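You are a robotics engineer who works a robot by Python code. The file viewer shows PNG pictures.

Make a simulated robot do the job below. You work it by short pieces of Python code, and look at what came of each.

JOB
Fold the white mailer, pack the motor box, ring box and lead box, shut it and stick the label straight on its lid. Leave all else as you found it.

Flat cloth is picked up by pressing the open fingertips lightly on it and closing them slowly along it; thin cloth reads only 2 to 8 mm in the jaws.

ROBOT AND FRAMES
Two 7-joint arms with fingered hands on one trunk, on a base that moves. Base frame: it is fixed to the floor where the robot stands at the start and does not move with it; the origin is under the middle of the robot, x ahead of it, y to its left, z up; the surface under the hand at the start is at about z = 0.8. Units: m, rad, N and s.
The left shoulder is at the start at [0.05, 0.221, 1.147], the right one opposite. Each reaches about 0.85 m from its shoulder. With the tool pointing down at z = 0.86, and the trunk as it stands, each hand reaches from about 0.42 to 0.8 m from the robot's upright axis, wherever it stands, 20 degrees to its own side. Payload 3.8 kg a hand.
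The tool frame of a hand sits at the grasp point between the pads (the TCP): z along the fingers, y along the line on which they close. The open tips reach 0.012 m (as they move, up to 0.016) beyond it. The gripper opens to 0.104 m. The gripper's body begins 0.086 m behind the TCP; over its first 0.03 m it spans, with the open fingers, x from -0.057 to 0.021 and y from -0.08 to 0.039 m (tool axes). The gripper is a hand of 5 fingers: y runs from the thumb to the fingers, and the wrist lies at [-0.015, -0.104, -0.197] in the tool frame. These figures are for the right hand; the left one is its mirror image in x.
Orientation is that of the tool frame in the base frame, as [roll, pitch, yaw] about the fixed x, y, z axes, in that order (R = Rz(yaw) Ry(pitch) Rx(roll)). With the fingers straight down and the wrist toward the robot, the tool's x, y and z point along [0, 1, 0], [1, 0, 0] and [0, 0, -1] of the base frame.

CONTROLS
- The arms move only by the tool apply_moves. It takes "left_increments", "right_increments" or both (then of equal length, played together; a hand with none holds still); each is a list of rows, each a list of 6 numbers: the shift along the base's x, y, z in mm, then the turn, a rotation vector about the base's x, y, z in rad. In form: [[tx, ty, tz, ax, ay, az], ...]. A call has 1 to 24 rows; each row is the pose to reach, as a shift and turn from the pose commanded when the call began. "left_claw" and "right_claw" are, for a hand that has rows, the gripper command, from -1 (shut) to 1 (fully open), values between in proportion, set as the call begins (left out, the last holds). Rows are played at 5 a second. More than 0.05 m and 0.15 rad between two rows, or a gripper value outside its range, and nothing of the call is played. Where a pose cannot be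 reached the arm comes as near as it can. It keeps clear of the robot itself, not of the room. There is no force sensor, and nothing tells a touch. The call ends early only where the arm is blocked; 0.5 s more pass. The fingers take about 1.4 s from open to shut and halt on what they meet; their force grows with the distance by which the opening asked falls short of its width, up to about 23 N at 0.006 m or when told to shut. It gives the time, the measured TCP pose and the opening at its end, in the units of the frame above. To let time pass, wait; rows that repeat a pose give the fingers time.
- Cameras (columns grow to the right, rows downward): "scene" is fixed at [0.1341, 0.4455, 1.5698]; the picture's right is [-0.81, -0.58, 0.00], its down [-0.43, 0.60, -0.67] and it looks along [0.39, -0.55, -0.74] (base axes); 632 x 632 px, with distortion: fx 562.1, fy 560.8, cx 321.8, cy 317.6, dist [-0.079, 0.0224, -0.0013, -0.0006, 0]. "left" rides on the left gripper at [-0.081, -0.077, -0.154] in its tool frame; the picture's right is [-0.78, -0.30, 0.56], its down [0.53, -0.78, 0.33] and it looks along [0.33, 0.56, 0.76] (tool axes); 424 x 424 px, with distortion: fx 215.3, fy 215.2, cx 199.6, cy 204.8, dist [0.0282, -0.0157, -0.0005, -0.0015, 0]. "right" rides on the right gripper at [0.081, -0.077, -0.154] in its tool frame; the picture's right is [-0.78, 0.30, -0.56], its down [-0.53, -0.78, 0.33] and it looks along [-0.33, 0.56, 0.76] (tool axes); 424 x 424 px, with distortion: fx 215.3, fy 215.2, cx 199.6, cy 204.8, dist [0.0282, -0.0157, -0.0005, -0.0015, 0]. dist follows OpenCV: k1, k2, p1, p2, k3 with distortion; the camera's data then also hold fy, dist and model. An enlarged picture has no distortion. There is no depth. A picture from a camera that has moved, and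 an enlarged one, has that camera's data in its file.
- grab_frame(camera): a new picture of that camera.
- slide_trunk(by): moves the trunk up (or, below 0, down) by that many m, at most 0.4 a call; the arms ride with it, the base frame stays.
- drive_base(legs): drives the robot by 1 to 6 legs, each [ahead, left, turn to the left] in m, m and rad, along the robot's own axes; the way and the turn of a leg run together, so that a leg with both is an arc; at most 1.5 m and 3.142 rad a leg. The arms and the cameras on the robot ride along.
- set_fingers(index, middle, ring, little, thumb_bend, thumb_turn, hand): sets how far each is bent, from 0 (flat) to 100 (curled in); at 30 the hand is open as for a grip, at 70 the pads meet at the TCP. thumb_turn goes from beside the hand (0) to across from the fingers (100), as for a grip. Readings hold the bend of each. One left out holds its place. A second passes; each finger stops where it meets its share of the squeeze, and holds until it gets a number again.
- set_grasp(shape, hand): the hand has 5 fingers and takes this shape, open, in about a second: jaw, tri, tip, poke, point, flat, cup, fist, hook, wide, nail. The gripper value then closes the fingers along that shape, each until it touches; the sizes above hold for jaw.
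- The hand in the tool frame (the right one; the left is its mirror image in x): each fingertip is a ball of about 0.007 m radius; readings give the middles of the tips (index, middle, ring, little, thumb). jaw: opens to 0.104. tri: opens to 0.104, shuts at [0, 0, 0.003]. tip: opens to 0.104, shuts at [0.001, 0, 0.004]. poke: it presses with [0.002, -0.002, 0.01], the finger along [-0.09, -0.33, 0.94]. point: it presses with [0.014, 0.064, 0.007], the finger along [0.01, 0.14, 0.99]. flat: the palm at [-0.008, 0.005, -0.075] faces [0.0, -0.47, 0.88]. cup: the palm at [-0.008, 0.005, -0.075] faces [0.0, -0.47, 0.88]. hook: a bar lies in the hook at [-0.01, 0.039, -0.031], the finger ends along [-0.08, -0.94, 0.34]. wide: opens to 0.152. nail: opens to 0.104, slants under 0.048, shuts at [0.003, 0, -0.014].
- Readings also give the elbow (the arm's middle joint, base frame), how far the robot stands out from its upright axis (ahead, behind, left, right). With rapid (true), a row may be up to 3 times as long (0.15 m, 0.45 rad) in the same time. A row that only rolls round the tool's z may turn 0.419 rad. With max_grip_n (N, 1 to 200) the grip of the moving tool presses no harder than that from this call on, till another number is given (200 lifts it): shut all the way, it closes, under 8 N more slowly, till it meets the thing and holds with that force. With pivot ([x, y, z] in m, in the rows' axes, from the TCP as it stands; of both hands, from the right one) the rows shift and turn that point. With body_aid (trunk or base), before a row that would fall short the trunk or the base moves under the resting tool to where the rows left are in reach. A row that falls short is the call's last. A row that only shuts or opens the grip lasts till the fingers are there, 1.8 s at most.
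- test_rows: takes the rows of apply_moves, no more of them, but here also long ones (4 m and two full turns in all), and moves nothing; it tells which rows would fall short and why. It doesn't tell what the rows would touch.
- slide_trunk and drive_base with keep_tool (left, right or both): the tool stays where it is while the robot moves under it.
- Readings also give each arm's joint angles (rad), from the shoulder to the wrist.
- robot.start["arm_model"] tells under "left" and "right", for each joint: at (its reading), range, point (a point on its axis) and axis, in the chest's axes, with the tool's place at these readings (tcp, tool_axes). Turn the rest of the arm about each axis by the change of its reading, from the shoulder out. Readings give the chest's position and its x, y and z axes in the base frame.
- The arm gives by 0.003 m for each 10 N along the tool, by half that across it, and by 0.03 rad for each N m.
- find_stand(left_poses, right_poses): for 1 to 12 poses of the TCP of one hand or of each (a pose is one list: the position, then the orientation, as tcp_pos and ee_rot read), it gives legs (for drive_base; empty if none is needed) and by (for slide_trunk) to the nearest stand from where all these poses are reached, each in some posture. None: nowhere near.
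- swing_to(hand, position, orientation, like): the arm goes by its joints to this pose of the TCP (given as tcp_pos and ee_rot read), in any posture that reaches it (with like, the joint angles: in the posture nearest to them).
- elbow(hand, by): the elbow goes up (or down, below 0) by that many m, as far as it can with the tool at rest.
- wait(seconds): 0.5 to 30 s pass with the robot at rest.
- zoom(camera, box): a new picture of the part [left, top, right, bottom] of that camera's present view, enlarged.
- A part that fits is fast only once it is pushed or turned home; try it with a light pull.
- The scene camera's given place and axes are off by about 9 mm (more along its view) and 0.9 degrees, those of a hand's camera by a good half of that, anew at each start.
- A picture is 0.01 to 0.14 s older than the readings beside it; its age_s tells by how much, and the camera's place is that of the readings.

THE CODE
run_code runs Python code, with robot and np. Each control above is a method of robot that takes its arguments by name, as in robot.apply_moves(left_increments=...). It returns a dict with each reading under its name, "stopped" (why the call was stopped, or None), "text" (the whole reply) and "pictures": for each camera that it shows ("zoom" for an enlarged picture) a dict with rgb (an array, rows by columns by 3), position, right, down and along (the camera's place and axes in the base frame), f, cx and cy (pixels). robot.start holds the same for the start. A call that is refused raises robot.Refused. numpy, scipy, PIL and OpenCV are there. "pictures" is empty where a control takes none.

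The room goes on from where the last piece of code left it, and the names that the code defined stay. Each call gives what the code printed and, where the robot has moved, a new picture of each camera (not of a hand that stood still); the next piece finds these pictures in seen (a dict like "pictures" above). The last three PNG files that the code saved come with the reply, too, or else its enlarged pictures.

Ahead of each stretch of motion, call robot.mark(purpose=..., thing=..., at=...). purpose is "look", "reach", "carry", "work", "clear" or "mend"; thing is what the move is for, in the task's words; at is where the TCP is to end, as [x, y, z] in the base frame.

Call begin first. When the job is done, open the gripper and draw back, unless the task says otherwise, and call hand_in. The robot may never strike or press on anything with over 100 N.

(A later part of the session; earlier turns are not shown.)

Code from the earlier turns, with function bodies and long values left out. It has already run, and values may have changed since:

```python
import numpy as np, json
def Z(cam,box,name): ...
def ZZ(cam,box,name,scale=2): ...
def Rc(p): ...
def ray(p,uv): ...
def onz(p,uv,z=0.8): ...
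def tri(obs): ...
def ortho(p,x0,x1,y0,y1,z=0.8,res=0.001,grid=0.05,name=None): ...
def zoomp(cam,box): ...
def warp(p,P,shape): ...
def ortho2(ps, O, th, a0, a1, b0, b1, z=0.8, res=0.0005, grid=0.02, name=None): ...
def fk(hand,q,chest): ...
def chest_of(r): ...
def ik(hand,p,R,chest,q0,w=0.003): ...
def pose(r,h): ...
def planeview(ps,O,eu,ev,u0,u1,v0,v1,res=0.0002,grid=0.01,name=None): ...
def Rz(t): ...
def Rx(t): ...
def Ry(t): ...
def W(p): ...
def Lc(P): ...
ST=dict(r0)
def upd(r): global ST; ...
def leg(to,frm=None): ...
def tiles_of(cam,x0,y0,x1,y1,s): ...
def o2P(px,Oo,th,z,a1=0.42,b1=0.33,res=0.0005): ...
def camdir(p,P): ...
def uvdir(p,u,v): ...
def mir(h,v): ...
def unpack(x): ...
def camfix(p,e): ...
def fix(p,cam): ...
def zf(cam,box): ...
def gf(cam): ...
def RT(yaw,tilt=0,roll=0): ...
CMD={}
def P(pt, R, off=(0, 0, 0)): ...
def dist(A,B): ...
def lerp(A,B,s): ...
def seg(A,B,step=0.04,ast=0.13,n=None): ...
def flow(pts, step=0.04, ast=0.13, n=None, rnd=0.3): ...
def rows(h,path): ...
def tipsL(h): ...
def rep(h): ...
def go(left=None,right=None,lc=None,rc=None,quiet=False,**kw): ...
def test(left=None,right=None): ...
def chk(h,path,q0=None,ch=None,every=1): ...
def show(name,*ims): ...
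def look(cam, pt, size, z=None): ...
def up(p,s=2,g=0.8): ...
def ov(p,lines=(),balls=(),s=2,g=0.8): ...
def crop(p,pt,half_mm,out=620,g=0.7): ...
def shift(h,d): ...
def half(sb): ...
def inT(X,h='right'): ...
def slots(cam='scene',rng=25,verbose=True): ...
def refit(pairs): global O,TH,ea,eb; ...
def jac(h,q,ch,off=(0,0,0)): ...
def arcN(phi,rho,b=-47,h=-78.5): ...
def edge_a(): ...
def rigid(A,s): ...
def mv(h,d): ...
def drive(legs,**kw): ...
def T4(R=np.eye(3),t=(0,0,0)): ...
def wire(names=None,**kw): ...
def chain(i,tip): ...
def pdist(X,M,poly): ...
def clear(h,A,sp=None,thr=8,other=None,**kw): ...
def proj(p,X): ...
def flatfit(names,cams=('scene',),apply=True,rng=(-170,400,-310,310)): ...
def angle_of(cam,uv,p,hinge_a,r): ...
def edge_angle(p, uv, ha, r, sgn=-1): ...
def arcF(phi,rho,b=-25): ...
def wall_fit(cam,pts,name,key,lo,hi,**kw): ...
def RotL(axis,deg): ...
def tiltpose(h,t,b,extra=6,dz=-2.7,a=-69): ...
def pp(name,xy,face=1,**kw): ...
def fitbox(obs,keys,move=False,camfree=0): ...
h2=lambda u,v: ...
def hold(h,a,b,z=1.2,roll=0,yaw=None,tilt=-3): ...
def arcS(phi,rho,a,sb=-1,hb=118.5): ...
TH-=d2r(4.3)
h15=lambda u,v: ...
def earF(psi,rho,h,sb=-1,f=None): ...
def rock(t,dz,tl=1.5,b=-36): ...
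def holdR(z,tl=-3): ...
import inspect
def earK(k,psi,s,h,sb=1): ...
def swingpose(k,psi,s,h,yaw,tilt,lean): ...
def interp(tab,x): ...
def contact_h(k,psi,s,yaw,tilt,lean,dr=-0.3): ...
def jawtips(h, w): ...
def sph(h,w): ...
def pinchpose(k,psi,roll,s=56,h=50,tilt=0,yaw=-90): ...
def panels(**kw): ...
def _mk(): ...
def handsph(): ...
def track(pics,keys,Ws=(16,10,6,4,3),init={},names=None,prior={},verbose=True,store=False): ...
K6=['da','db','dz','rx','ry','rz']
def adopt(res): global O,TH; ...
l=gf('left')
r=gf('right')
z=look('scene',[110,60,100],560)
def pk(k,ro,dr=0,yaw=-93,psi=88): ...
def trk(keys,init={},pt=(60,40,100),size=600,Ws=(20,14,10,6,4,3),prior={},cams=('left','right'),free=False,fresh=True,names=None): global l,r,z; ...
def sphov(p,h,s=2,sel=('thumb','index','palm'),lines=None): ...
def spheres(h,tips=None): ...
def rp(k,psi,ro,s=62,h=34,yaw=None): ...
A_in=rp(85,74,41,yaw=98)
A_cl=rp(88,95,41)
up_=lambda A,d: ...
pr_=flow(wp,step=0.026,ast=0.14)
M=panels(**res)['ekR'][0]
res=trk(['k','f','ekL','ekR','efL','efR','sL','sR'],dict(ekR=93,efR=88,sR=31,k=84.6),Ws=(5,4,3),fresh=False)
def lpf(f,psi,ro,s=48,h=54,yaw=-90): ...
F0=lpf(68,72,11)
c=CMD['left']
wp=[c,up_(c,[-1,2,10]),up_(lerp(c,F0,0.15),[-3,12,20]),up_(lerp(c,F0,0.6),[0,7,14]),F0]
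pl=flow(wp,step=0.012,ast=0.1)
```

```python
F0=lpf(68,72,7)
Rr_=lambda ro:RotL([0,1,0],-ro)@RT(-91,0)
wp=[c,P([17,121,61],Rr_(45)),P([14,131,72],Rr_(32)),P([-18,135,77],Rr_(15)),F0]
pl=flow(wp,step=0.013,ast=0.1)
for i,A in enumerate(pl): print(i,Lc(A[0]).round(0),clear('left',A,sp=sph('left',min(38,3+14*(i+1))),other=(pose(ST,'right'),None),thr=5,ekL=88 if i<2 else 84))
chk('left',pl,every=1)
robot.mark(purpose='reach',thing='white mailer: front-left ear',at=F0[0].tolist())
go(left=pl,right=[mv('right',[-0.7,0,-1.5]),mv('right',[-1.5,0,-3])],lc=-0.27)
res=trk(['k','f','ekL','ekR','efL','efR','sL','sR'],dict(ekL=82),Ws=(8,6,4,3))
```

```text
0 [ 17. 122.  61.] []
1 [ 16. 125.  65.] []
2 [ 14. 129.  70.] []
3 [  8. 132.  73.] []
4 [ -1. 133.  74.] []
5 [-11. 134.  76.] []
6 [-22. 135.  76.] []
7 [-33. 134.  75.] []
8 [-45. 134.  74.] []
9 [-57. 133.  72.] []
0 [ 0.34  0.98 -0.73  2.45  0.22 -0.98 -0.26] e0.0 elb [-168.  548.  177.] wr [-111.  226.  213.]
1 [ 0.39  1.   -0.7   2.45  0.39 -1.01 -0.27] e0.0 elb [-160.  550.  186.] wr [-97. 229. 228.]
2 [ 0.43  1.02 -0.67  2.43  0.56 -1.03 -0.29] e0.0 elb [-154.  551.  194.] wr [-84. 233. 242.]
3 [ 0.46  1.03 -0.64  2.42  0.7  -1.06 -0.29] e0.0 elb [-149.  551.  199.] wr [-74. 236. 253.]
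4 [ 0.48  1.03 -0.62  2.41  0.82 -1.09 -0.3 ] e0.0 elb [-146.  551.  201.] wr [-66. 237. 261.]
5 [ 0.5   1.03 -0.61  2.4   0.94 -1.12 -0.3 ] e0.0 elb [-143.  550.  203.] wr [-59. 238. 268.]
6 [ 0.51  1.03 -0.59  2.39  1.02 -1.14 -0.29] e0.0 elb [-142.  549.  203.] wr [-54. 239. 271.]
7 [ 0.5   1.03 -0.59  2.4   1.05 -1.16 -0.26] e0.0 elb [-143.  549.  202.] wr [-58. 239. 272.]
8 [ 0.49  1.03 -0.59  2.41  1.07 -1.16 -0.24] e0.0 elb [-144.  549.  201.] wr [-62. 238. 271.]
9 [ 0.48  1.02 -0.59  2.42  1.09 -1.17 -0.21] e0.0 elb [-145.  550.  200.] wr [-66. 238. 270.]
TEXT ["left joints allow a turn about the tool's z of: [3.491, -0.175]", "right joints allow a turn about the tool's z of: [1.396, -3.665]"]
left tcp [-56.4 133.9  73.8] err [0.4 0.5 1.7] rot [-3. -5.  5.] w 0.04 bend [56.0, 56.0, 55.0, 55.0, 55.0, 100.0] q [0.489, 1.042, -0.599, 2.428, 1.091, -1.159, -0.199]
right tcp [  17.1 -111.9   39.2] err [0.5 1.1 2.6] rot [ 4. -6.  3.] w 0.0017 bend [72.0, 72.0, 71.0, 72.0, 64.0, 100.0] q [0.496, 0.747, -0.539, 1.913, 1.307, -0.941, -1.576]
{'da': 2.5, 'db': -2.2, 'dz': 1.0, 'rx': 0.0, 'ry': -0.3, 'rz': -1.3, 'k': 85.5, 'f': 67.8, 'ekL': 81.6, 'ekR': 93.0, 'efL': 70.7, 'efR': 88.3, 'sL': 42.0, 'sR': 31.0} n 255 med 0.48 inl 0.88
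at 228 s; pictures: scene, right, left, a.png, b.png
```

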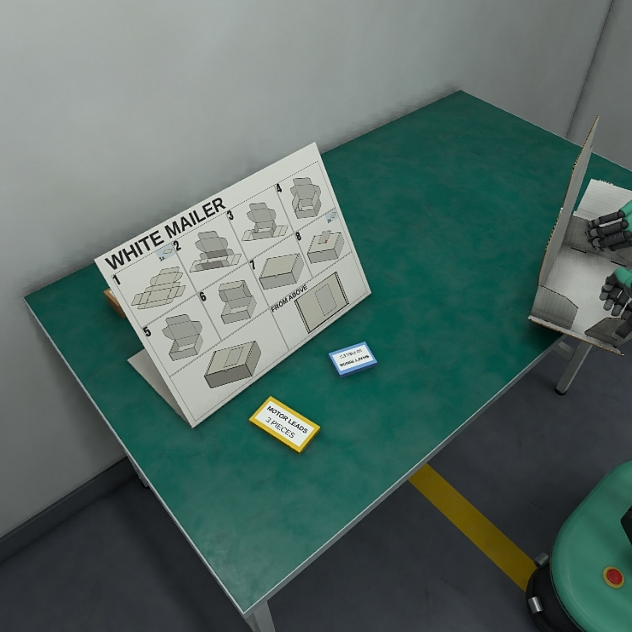

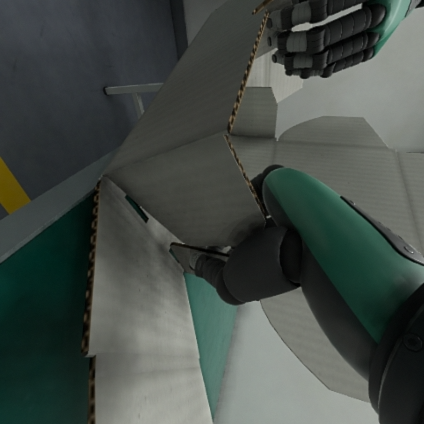

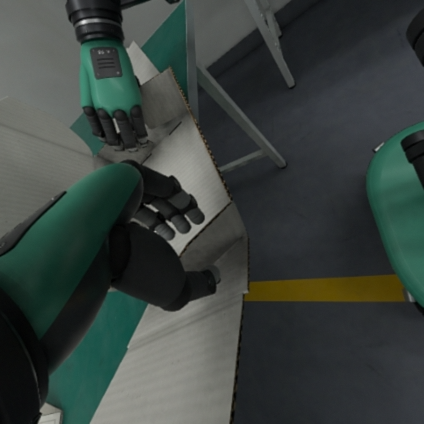

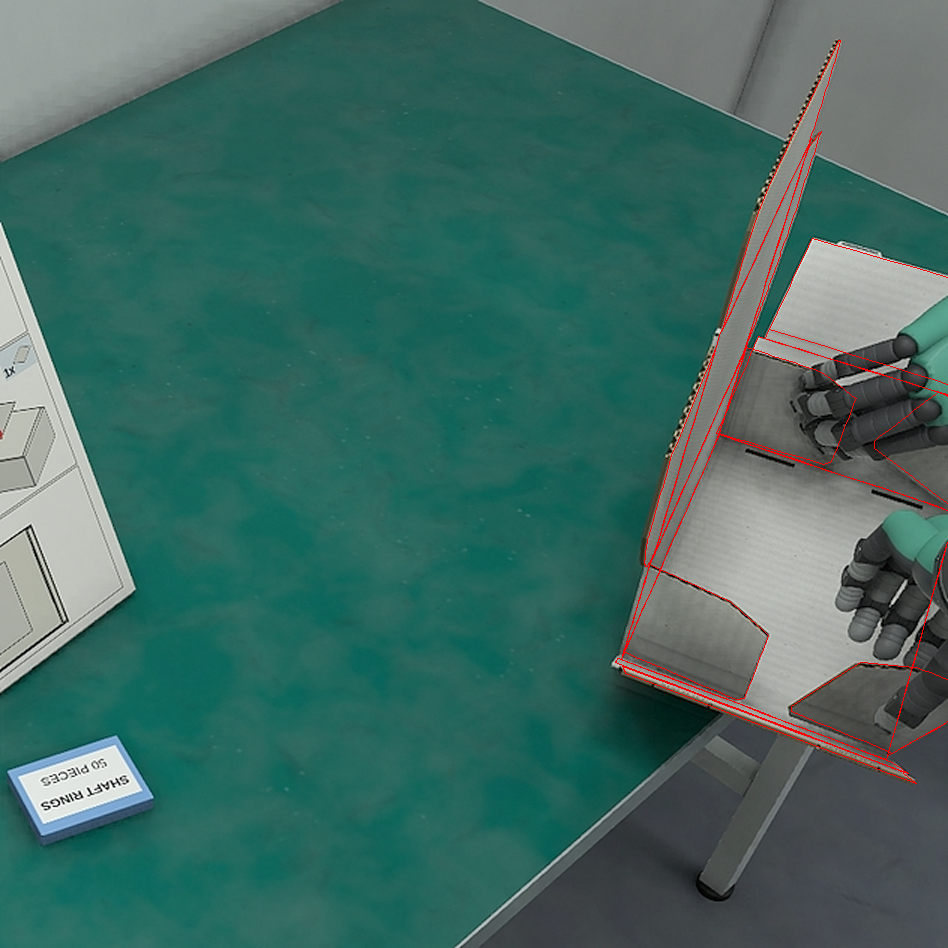

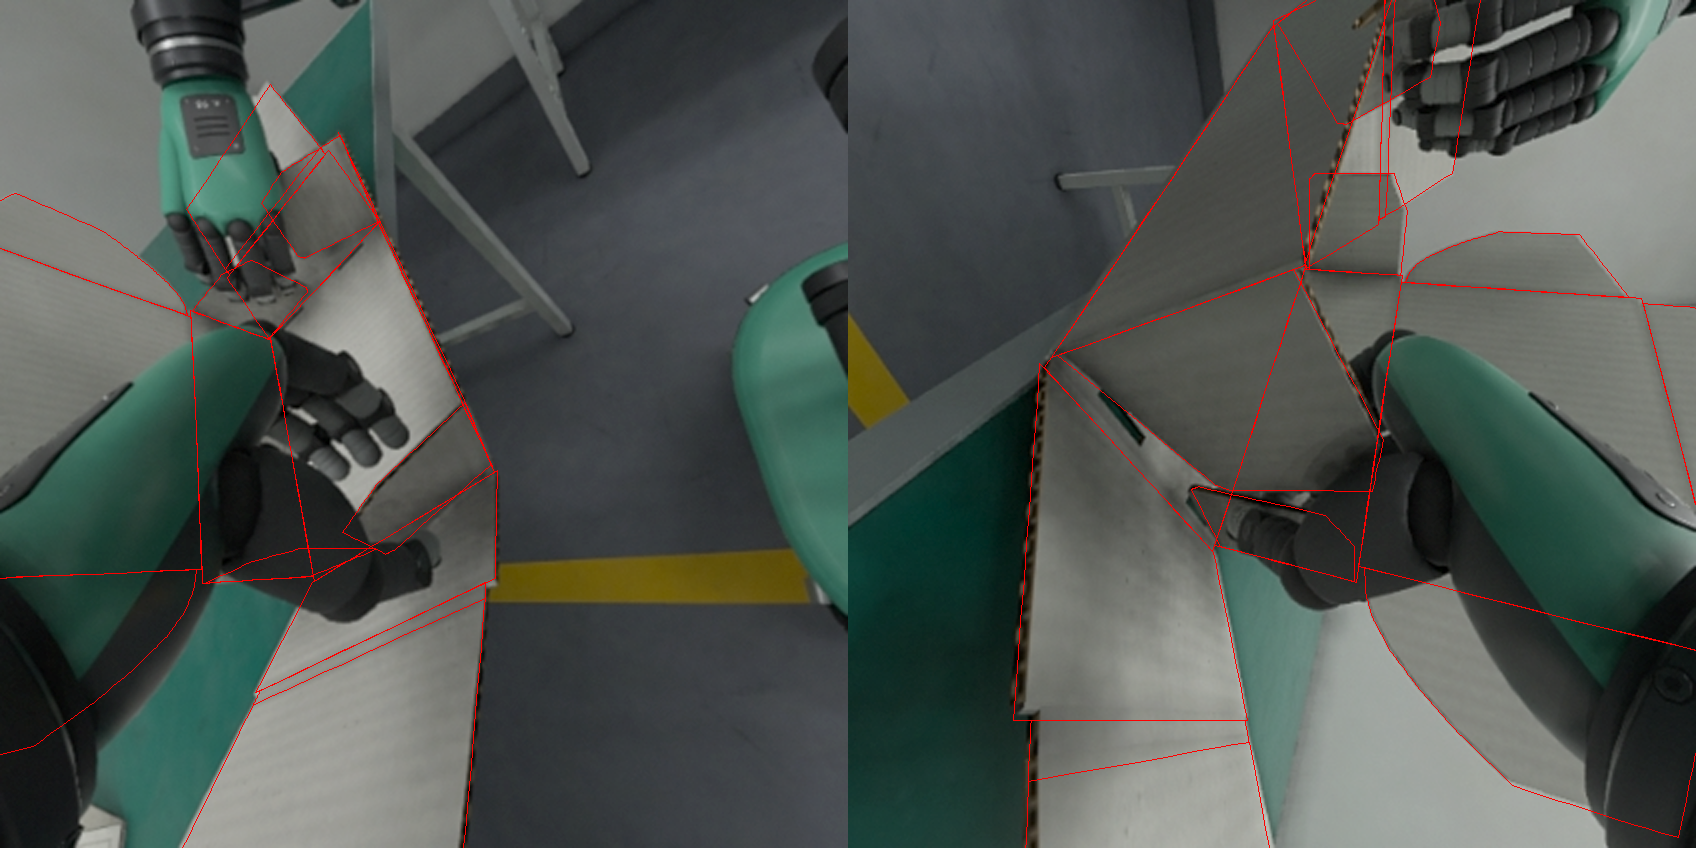

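```python
adopt(res)
robot.mark(purpose='work',thing='white mailer: front wall upright, ear in',at=lpf(90,89,-14)[0].tolist())
go(left=[lpf(68,78,7),lpf(68,84,7),lpf(68,88,7),lpf(68,89,7)],lc=-1)
M=panels(efL=89)['efL'][0];print(((tipsL('left')-M[:3,3])@M[:3,:3]).round(1))
go(left=[lpf(f,89,7-(f-68)*1.05) for f in(72,77,82,86,89.5)])
res=trk(['k','f','ekL','ekR','efL','efR','sL','sR'],dict(efL=89,f=87),Ws=(12,8,6,4,3));rep('right')
```

```text
O [ 0.172 -0.474  0.799] TH 7.06 edge a -31.7
TEXT ["left joints allow a turn about the tool's z of: [3.491, -0.524]"]
left tcp [-53.4 117.6  73.2] err [ 1.2 -1.7  0.2] rot [-1. -4.  2.] w 0.0163 bend [64.0, 66.0, 70.0, 69.0, 63.0, 100.0] q [0.552, 0.962, -0.642, 2.37, 1.087, -1.203, -0.23]
[[ 43.5  55.2  16.4]
 [ 60.   50.7  14.1]
 [ 77.7  49.2   8.6]
 [ 93.8  58.4  13.2]
 [ 49.6  53.7 -14.9]]
TEXT ["left joints allow a turn about the tool's z of: [2.793, -2.967]"]
left tcp [-29.3 118.6  60.6] err [ 0.7 -0.8  1.4] rot [-8. -4. -2.] w 0.0002 bend [71.0, 71.0, 71.0, 71.0, 69.0, 100.0] q [0.649, 0.834, -0.623, 1.997, 1.492, -1.339, -0.38]
{'da': 1.6, 'db': -3.8, 'dz': 1.8, 'rx': -0.0, 'ry': -0.0, 'rz': -0.8, 'k': 86.8, 'f': 79.8, 'ekL': 67.7, 'ekR': 95.3, 'efL': 85.0, 'efR': 88.2, 'sL': 42.6, 'sR': 30.7} n 220 med 0.32 inl 0.86
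right tcp [  17.2 -109.7   38.8] err [0.6 0.8 2.2] rot [ 4. -6.  1.] w 0.0028 bend [72.0, 72.0, 71.0, 72.0, 64.0, 100.0] q [0.496, 0.747, -0.539, 1.913, 1.307, -0.941, -1.574]
at 231 s; pictures: scene, left, a.png, b.png
```

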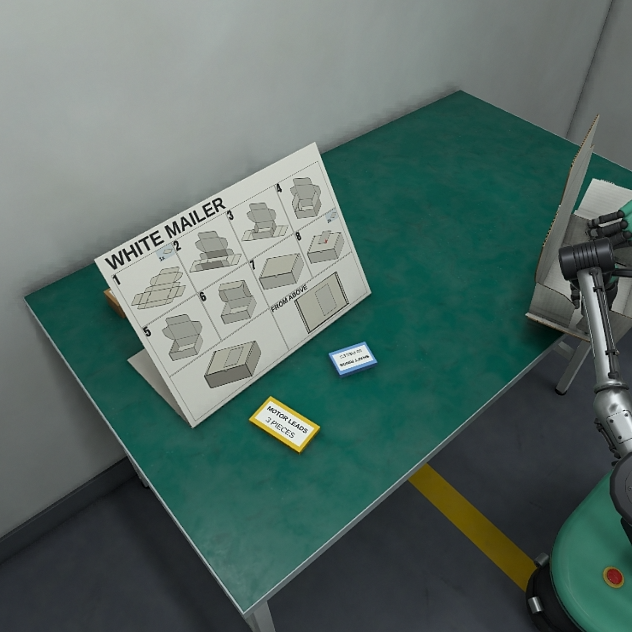

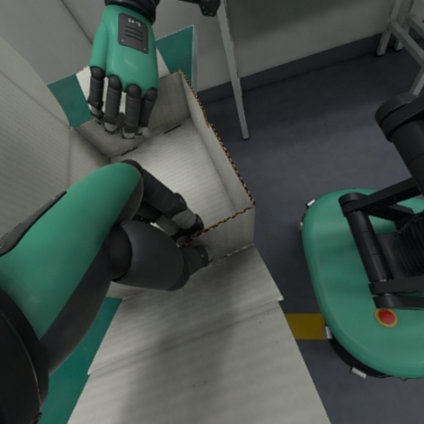

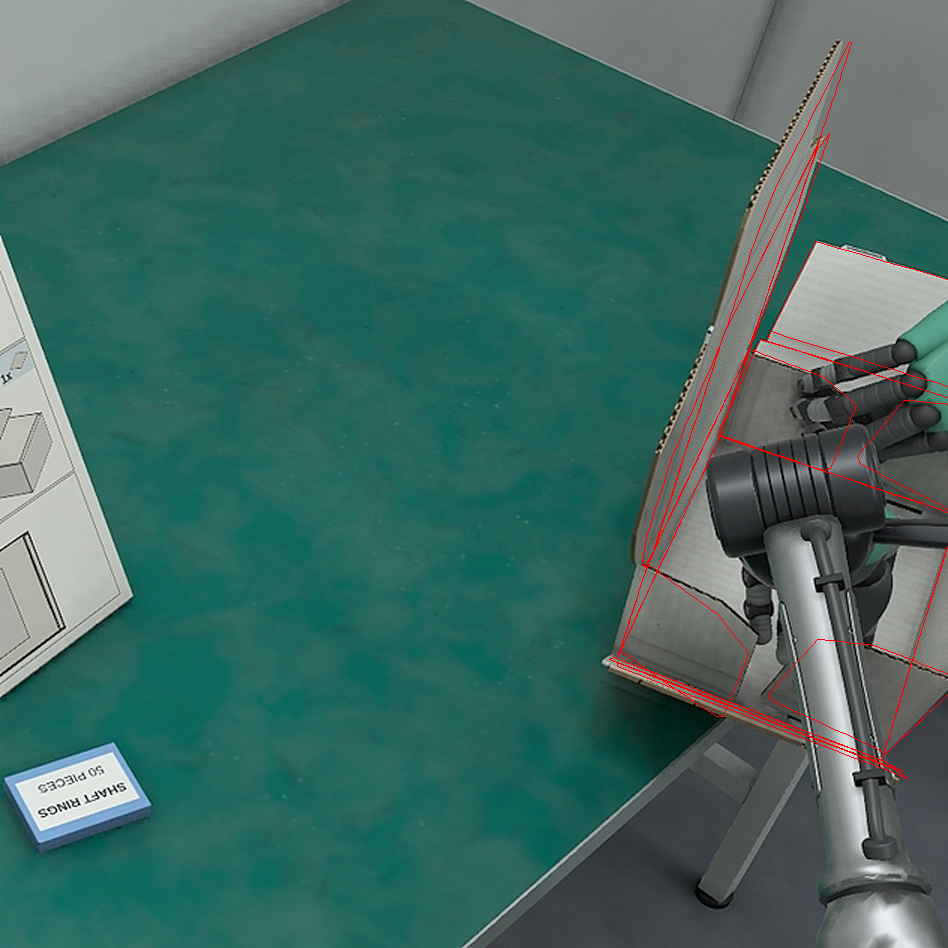

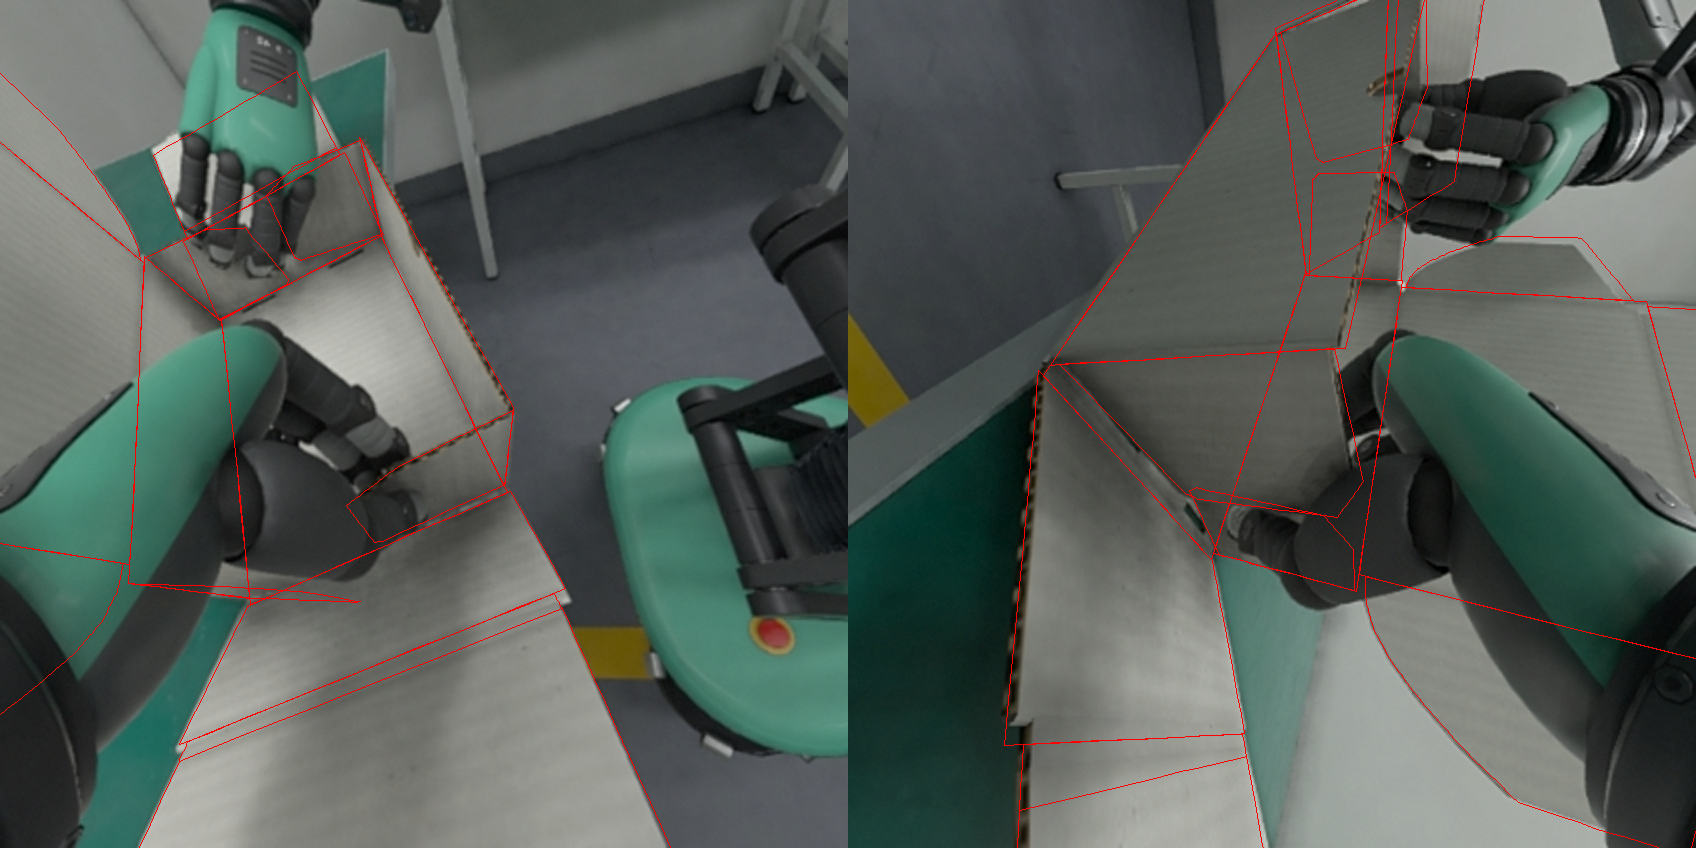

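```python
z1=look('scene',[20,130,40],200)
show('a',up(z1,1.5,0.8))
show('b',up(look('left',[40,130,20],200),2,0.7),up(look('right',[20,125,70],200),2,0.7))
print(tipsL('left').round(1))
res2=track([z1,l],K6+['k','f','ekL','efL','sL'],init=dict(res,ekL=80),Ws=(10,6,4,3),prior=dict(dz=3,rx=30,ry=30))
show('c',ov(z1,wire(**res2),s=1.5))
```

```text
[[-38.5 114.4  59.8]
 [-19.7 115.1  53.4]
 [ -2.9 115.8  53.3]
 [ 15.3 116.   60.4]
 [-32.2 127.3  58.4]]
{'da': 0.6, 'db': 1.0, 'dz': 5.6, 'rx': 0.0, 'ry': -0.0, 'rz': -1.2, 'k': 87.2, 'f': 80.7, 'ekL': 70.8, 'efL': 89.2, 'sL': 42.4} n 117 med 0.30 inl 0.90
at 231 s; pictures: a.png, b.png, c.png
```

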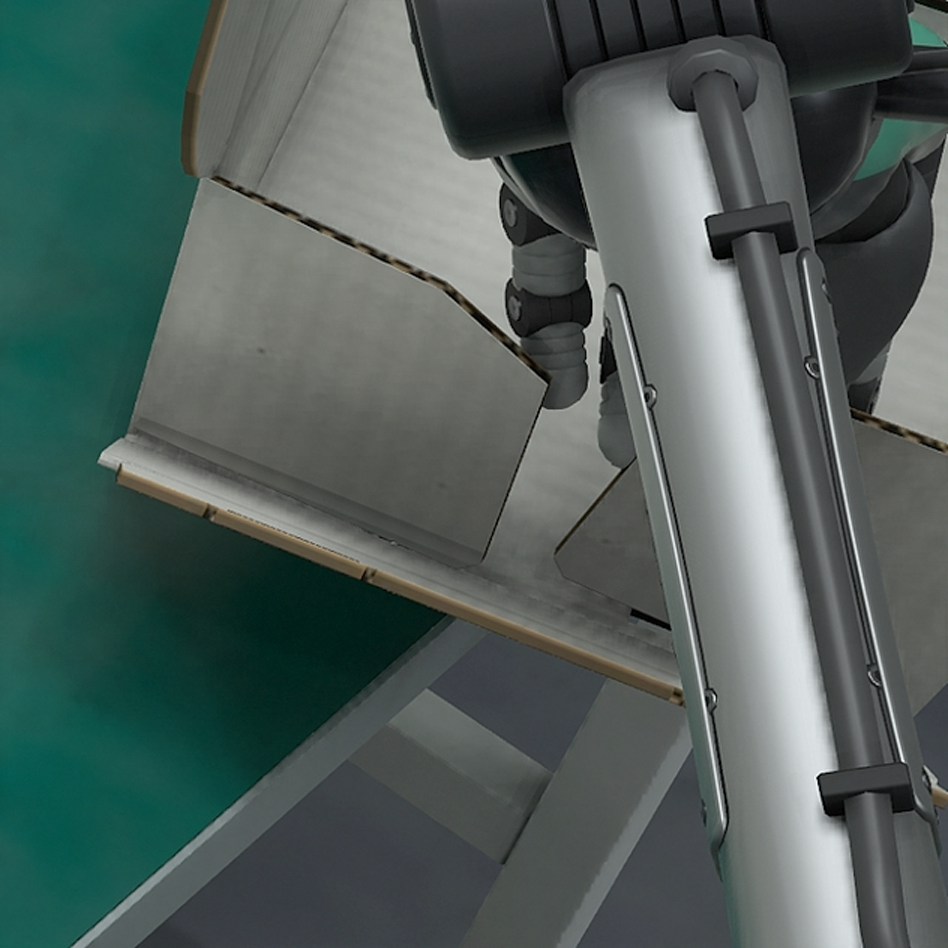

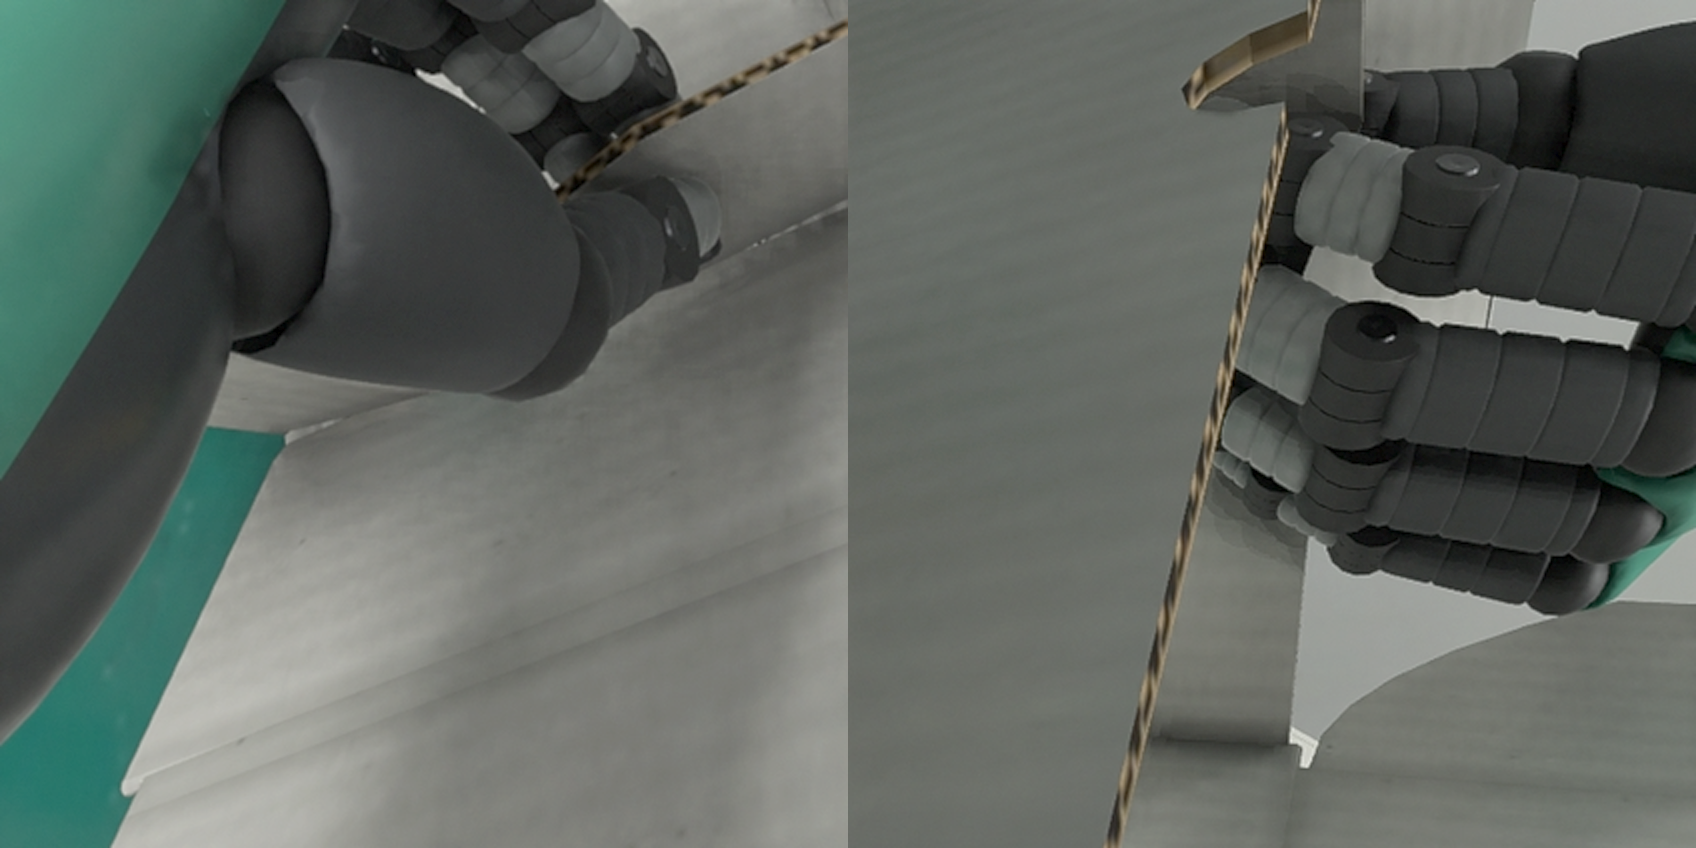

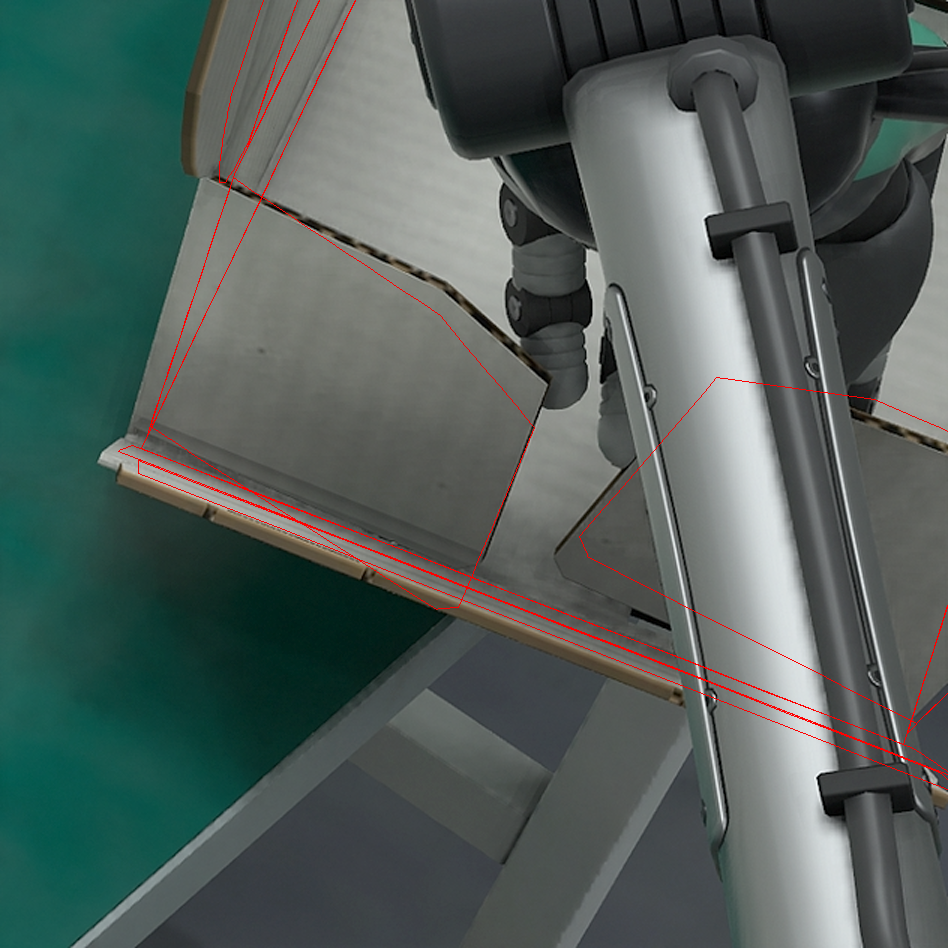

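```python
src=inspect.getsource(track)
src=src.replace("ims=[gaussian","nk=len(keys);hc=[i for i,p in enumerate(pics) if np.linalg.norm(p['position']-[0.134,0.445,1.57])>0.1];grp_={};[grp_.setdefault(tuple(pics[i]['position'].round(2)),[]).append(i) for i in hc];grp_=list(grp_.values());x=np.r_[x,np.zeros(3*len(grp_))];x0=x.copy()\n    def off(p,x):\n        for j,v in enumerate(grp_):\n            if any(pics[i] is p for i in v): return x[nk+3*j:nk+3*j+3]\n        return np.zeros(3)\n    ims=[gaussian")
src=src.replace("toW=lambda Z:O+Z/1000@Rz(TH).T","toW=lambda Z:O+(Z+off(p,x))/1000@Rz(TH).T").replace("O+(loc@M[:3,:3].T+M[:3,3])/1000","O+(loc@M[:3,:3].T+M[:3,3]+off(p,x))/1000")
src=src.replace("[prior.get(k,0.02) for k in keys]","[prior.get(k,0.02) for k in keys]+[0.6]*(len(x)-nk)").replace("abs(cz)/D>0.2","abs(cz)/D>0.07")
src=src.replace("return np.concatenate(out+[","o=np.concatenate(out);c_=max(Wd/4,0.7);return np.concatenate([np.sign(o)*c_*np.sqrt(np.log1p((o/c_)**2))]+[").replace("loss='cauchy',f_scale=max(Wd/4,0.7),","")
src=src.replace("print(res,","print(res,'off',x[nk:].round(1),")
exec(src);TRACKSRC=src
res=track([z1,z,l,r],K6+['k','f','ekL','efL','ekR','efR','sL','sR'],init=dict(da=3,db=0,rz=-1.5,k=85.5,f=81,ekL=82,efL=88),Ws=(6,4,3,2),prior=dict(dz=10,rx=30,ry=30))
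show('a',ov(z1,wire(**res),s=1.5),ov(z,wire(**res),s=1.5))
```

```text
{'da': 3.8, 'db': -3.8, 'dz': 0.0, 'rx': 0.0, 'ry': -0.0, 'rz': -1.4, 'k': 85.8, 'f': 80.8, 'ekL': 83.9, 'efL': 87.2, 'ekR': 98.7, 'efR': 86.9, 'sL': 41.8, 'sR': 31.6} off [-3.7  2.7  4.2 -1.8  1.1  0.7] n 349 med 0.32 inl 0.99
at 231 s; pictures: a.png
```

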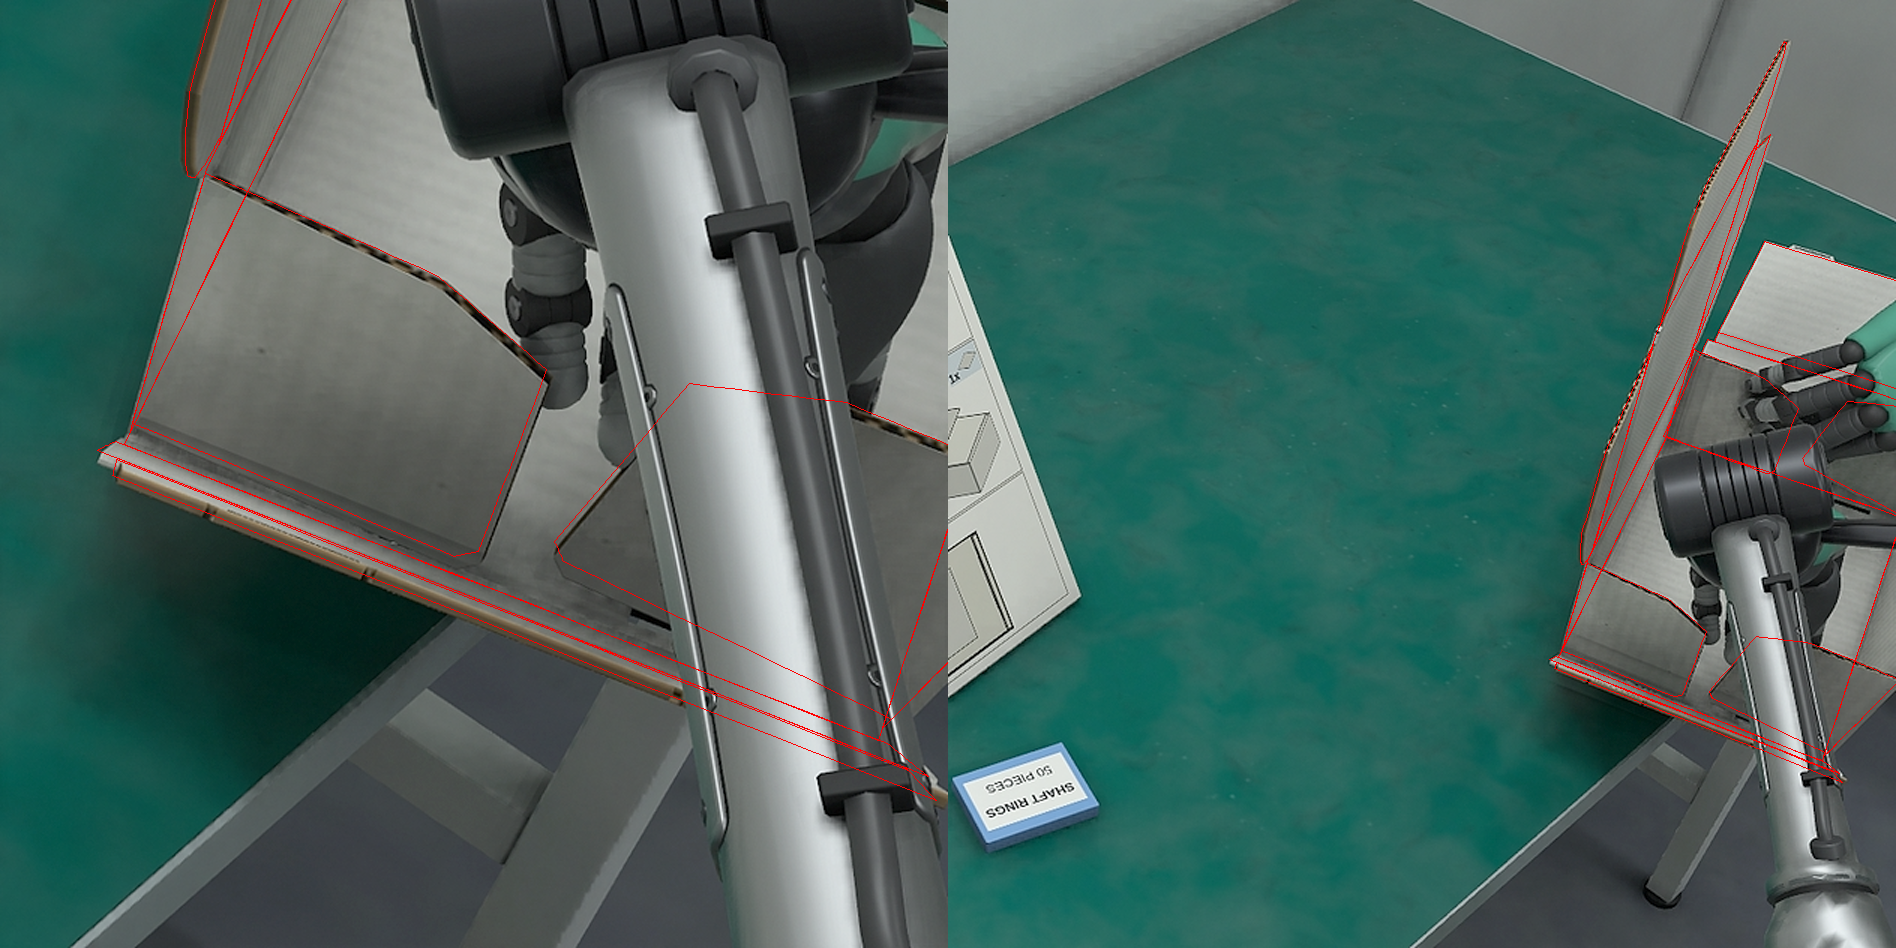

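```python
res.update(db=-2.5);adopt(res)
def rotabout(A,pt,axis,deg,d=(0,0,0)):
    Rm=RotL(axis,deg);c=W(pt);return (c+Rm@(A[0]-c)+Rz(TH)@np.array(d,float)/1000,Rm@A[1])
tl=tipsL('left');tr=tipsL('right');pl0=Lc(CMD['left'][0]);print(pl0,tl[4],tr[4])
L2=rotabout(CMD['left'],[-78.5,0,1.45],[0,1,0],9,(-2,0,-2))
print(Lc(L2[0]),clear('left',L2,thr=15,f=89,efL=89,k=88))
pr0=Lc(CMD['right'][0]+CMD['right'][1]@np.array([0,0,3.5])/1000)
for d in(0,4,8,10,12,14,16,20):
    A=rotabout(CMD['right'],pr0,[0,1,0],-d,(0,0,0));print(d,[clear('right',A,thr=7,f=89,efR=e,k=88) for e in(87,)],)
```

```text
O [ 0.176 -0.476  0.799] TH 5.66 edge a -36.2
[-36.807 120.975  59.238] [-39.142 128.929  58.41 ] [  15.831 -118.834   38.452]
[-30.281 120.975  50.005] ['efL:ringT -8', 'ekL:littleT -3', 'dL:wrist 1']
0 [['efR:thumb0 2', 'ekR:indexT -8']]
4 [['efR:thumb0 -0', 'ekR:indexT -8']]
8 [['f:palm 3', 'efR:thumb0 -2', 'ekR:indexT -7']]
10 [['f:palm -1', 'efR:thumb0 -2', 'ekR:indexT -7']]
12 [['f:palm -4', 'efR:palm -4', 'ekR:indexT -7']]
14 [['f:palm -7', 'efR:palm -6', 'ekR:indexT -7']]
16 [['f:palm -10', 'efR:palm -8', 'ekR:indexT -7']]
20 [['f:palm -13', 'efR:palm -11', 'ekR:indexT -7']]
at 231 s; pictures: none, as the robot has not moved
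```

```python
nm,C,rr=spheres('right')
def near(h,A,name,sel='palm',**kw):
    nm,C,rr=spheres(h);X=Lc(C/1000@A[1].T+A[0]);M,poly=panels(**kw)[name];d=pdist(X,M,poly)-rr;d[[not n.startswith(sel) for n in nm]]=99;i=d.argmin();return round(d[i],1),X[i].round(0).tolist()
for sw in(0,-4,-8,-11):
    for d in(6,9,12,15):
        A=rotabout(rotabout(CMD['right'],pr0,[0,1,0],-d),[76,-118.5,0],[0,0,1],-sw)
        print(sw,d,Lc(A[0]).round(0),near('right',A,'f',f=89),near('right',A,'efR',f=89,efR=87),near('right',A,'efR','index',f=89,efR=87)[0])
show('b',sphov(look('right',[-45,-120,80],110),'right',2),sphov(look('left',[-40,-110,80],150),'right',2))
```

```text
0 6 [  15. -108.   36.] (np.float64(6.4), [-64.0, -111.0, 95.0]) (np.float64(4.6), [-64.0, -111.0, 95.0]) 14.8
0 9 [  15. -108.   36.] (np.float64(1.2), [-67.0, -111.0, 91.0]) (np.float64(0.4), [-67.0, -111.0, 91.0]) 14.8
0 12 [  15. -108.   36.] (np.float64(-3.9), [-70.0, -111.0, 87.0]) (np.float64(-3.7), [-70.0, -111.0, 87.0]) 14.8
0 15 [  15. -108.   36.] (np.float64(-8.5), [-72.0, -111.0, 82.0]) (np.float64(-7.2), [-72.0, -111.0, 82.0]) 14.9
-4 6 [  15. -112.   36.] (np.float64(6.4), [-64.0, -121.0, 95.0]) (np.float64(1.6), [-59.0, -108.0, 89.0]) 10.4
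-4 9 [  14. -112.   36.] (np.float64(1.2), [-67.0, -121.0, 91.0]) (np.float64(-1.5), [-62.0, -108.0, 85.0]) 10.3
-4 12 [  14. -112.   36.] (np.float64(-3.8), [-70.0, -121.0, 87.0]) (np.float64(-5.8), [-70.0, -121.0, 87.0]) 10.3
-4 15 [  14. -112.   36.] (np.float64(-8.0), [-72.0, -121.0, 82.0]) (np.float64(-10.5), [-72.0, -121.0, 82.0]) 10.3
-8 6 [  14. -116.   36.] (np.float64(6.7), [-60.0, -117.0, 89.0]) (np.float64(-2.1), [-60.0, -117.0, 89.0]) 5.7
-8 9 [  14. -116.   36.] (np.float64(2.7), [-62.0, -118.0, 85.0]) (np.float64(-6.3), [-62.0, -118.0, 85.0]) 5.6
-8 12 [  14. -116.   36.] (np.float64(-0.6), [-65.0, -118.0, 81.0]) (np.float64(-10.6), [-65.0, -118.0, 81.0]) 5.5
-8 15 [  14. -116.   36.] (np.float64(-3.0), [-67.0, -118.0, 77.0]) (np.float64(-14.3), [-67.0, -118.0, 77.0]) 5.5
-11 6 [  14. -119.   36.] (np.float64(7.6), [-59.0, -124.0, 89.0]) (np.float64(-4.2), [-56.0, -111.0, 83.0]) 2.1
-11 9 [  14. -119.   36.] (np.float64(4.0), [-62.0, -125.0, 85.0]) (np.float64(-6.6), [-59.0, -111.0, 79.0]) 1.9
-11 12 [  14. -119.   36.] (np.float64(1.1), [-65.0, -125.0, 81.0]) (np.float64(-8.4), [-65.0, -125.0, 81.0]) 1.8
-11 15 [  14. -119.   36.] (np.float64(-0.7), [-67.0, -126.0, 77.0]) (np.float64(-9.1), [-67.0, -126.0, 77.0]) 1.7
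at 231 s; pictures: b.png
```

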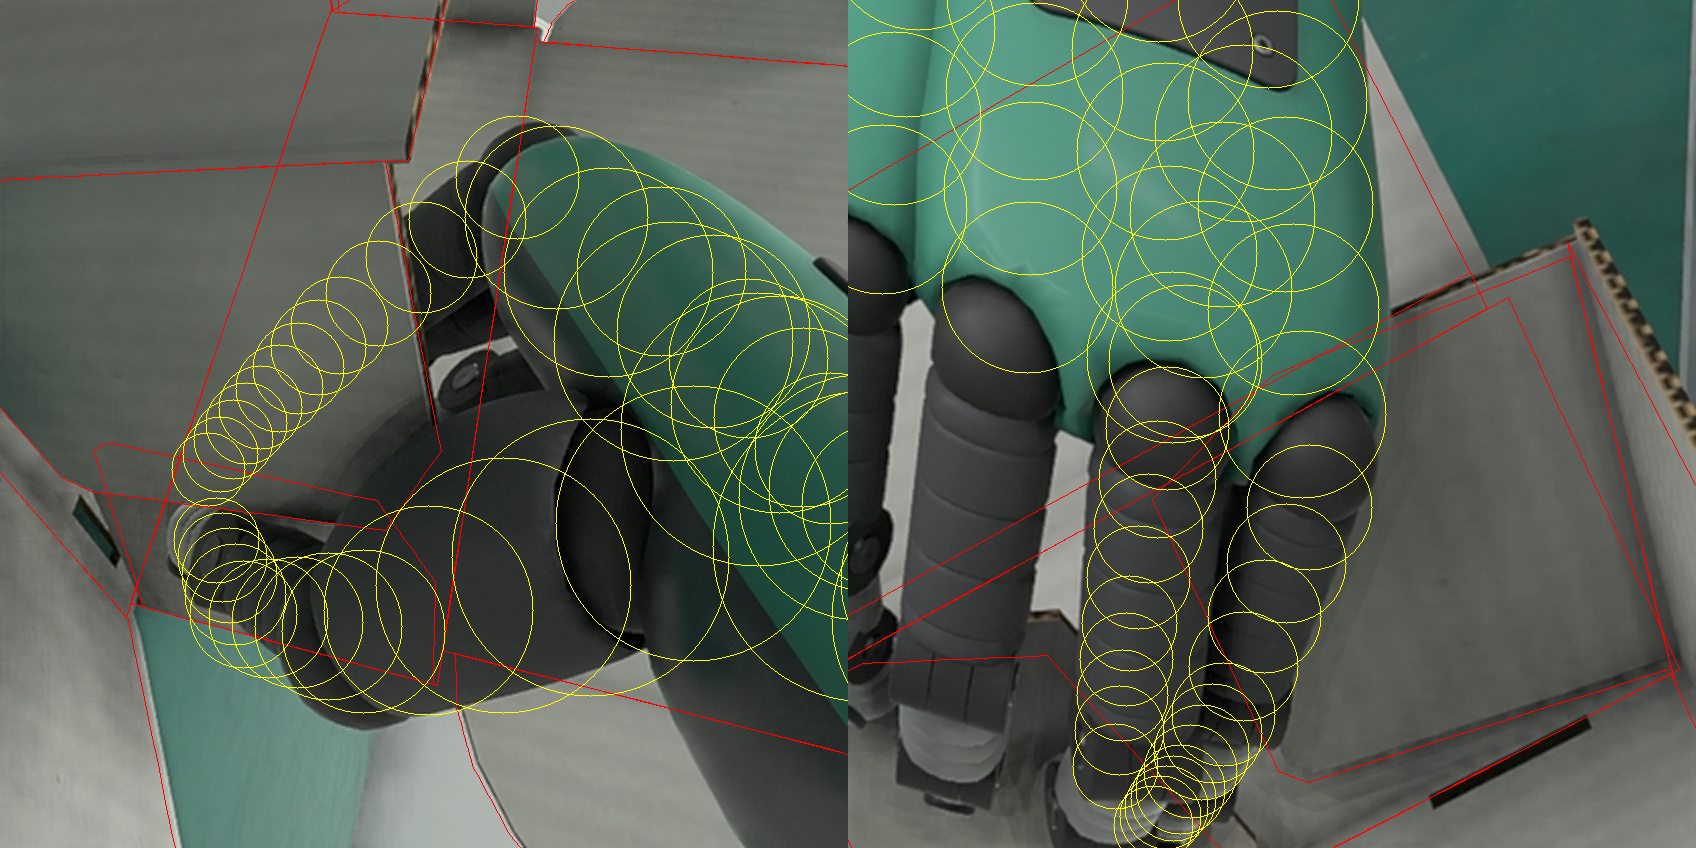

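```python
robot.mark(purpose='work',thing='white mailer: hold both walls upright',at=L2[0].tolist())
cl=CMD['left'];cr=CMD['right']
def Lq(u):
    A=rotabout(cl,[-78.5,0,1.45],[0,1,0],9*u,(-1.5*u,0,-2*u));return rotabout(A,Lc(A[0]),[0,1,0],-2.5*u)
def Rq(sw,d,dz): return rotabout(rotabout(cr,pr0,[0,1,0],-d,(0.3*dz,0,dz)),[76,-118.5,0],[0,0,1],-sw)
go(left=[Lq(.35),Lq(.7),Lq(1),Lq(1),Lq(1),Lq(1)],right=[cr,cr,Rq(-2,0,-0.5),Rq(-5,2,-1),Rq(-7.5,4,-1.5),Rq(-8,5.5,-2)])
KA=['k','f','ekL','efL','ekR','efR','sL','sR']
def trk(keys,init={},pts=(((60,40,100),600),((20,120,50),240)),Ws=(8,5,3,2),prior={},cams=('left','right'),free=False,fresh=True,names=None):
    global l,r,zs
    if fresh: l=gf('left');r=gf('right');zs=[look('scene',list(p),s) for p,s in pts]
    pr=dict(dz=1,rx=2,ry=2) if free else dict(dz=10,rx=30,ry=30);pr.update(prior)
    res=track([p for c,p in(('left',l),('right',r)) if c in cams]+zs,K6+keys,init=init,Ws=Ws,prior=pr,names=names)
    show('a',*[ov(q,wire(**res),s=1.5) for q in zs]);show('b',ov(l,wire(**res)),ov(r,wire(**res)));return res
res=trk(KA,dict(f=87,k=87.5,ekR=89,ekL=84))
```

```text
TEXT ["left joints allow a turn about the tool's z of: [2.618, -3.665]", "right joints allow a turn about the tool's z of: [1.745, -3.665]"]
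left tcp [-28.8 119.7  52.9] err [ 1.  -1.3  2.9] rot [-9. -4. -2.] w 0.0002 bend [71.0, 71.0, 71.0, 72.0, 69.0, 100.0] q [0.677, 0.784, -0.632, 1.866, 1.569, -1.395, -0.415]
right tcp [  14.1 -117.    35.7] err [ 0.4 -0.7  1.4] rot [ 2. -3.  2.] w 0.0014 bend [71.0, 72.0, 71.0, 72.0, 64.0, 100.0] q [0.459, 0.761, -0.492, 1.85, 1.511, -0.948, -1.901]
{'da': 0.3, 'db': -1.6, 'dz': 0.0, 'rx': -0.0, 'ry': -0.0, 'rz': -0.1, 'k': 87.5, 'f': 88.3, 'ekL': 89.1, 'efL': 88.2, 'ekR': 89.5, 'efR': 85.7, 'sL': 27.5, 'sR': 32.3} off [-1.1  0.9  3.3  0.1  0.3 -0.1] n 323 med 0.26 inl 1.00
at 232 s; pictures: scene, right, left, a.png, b.png
```

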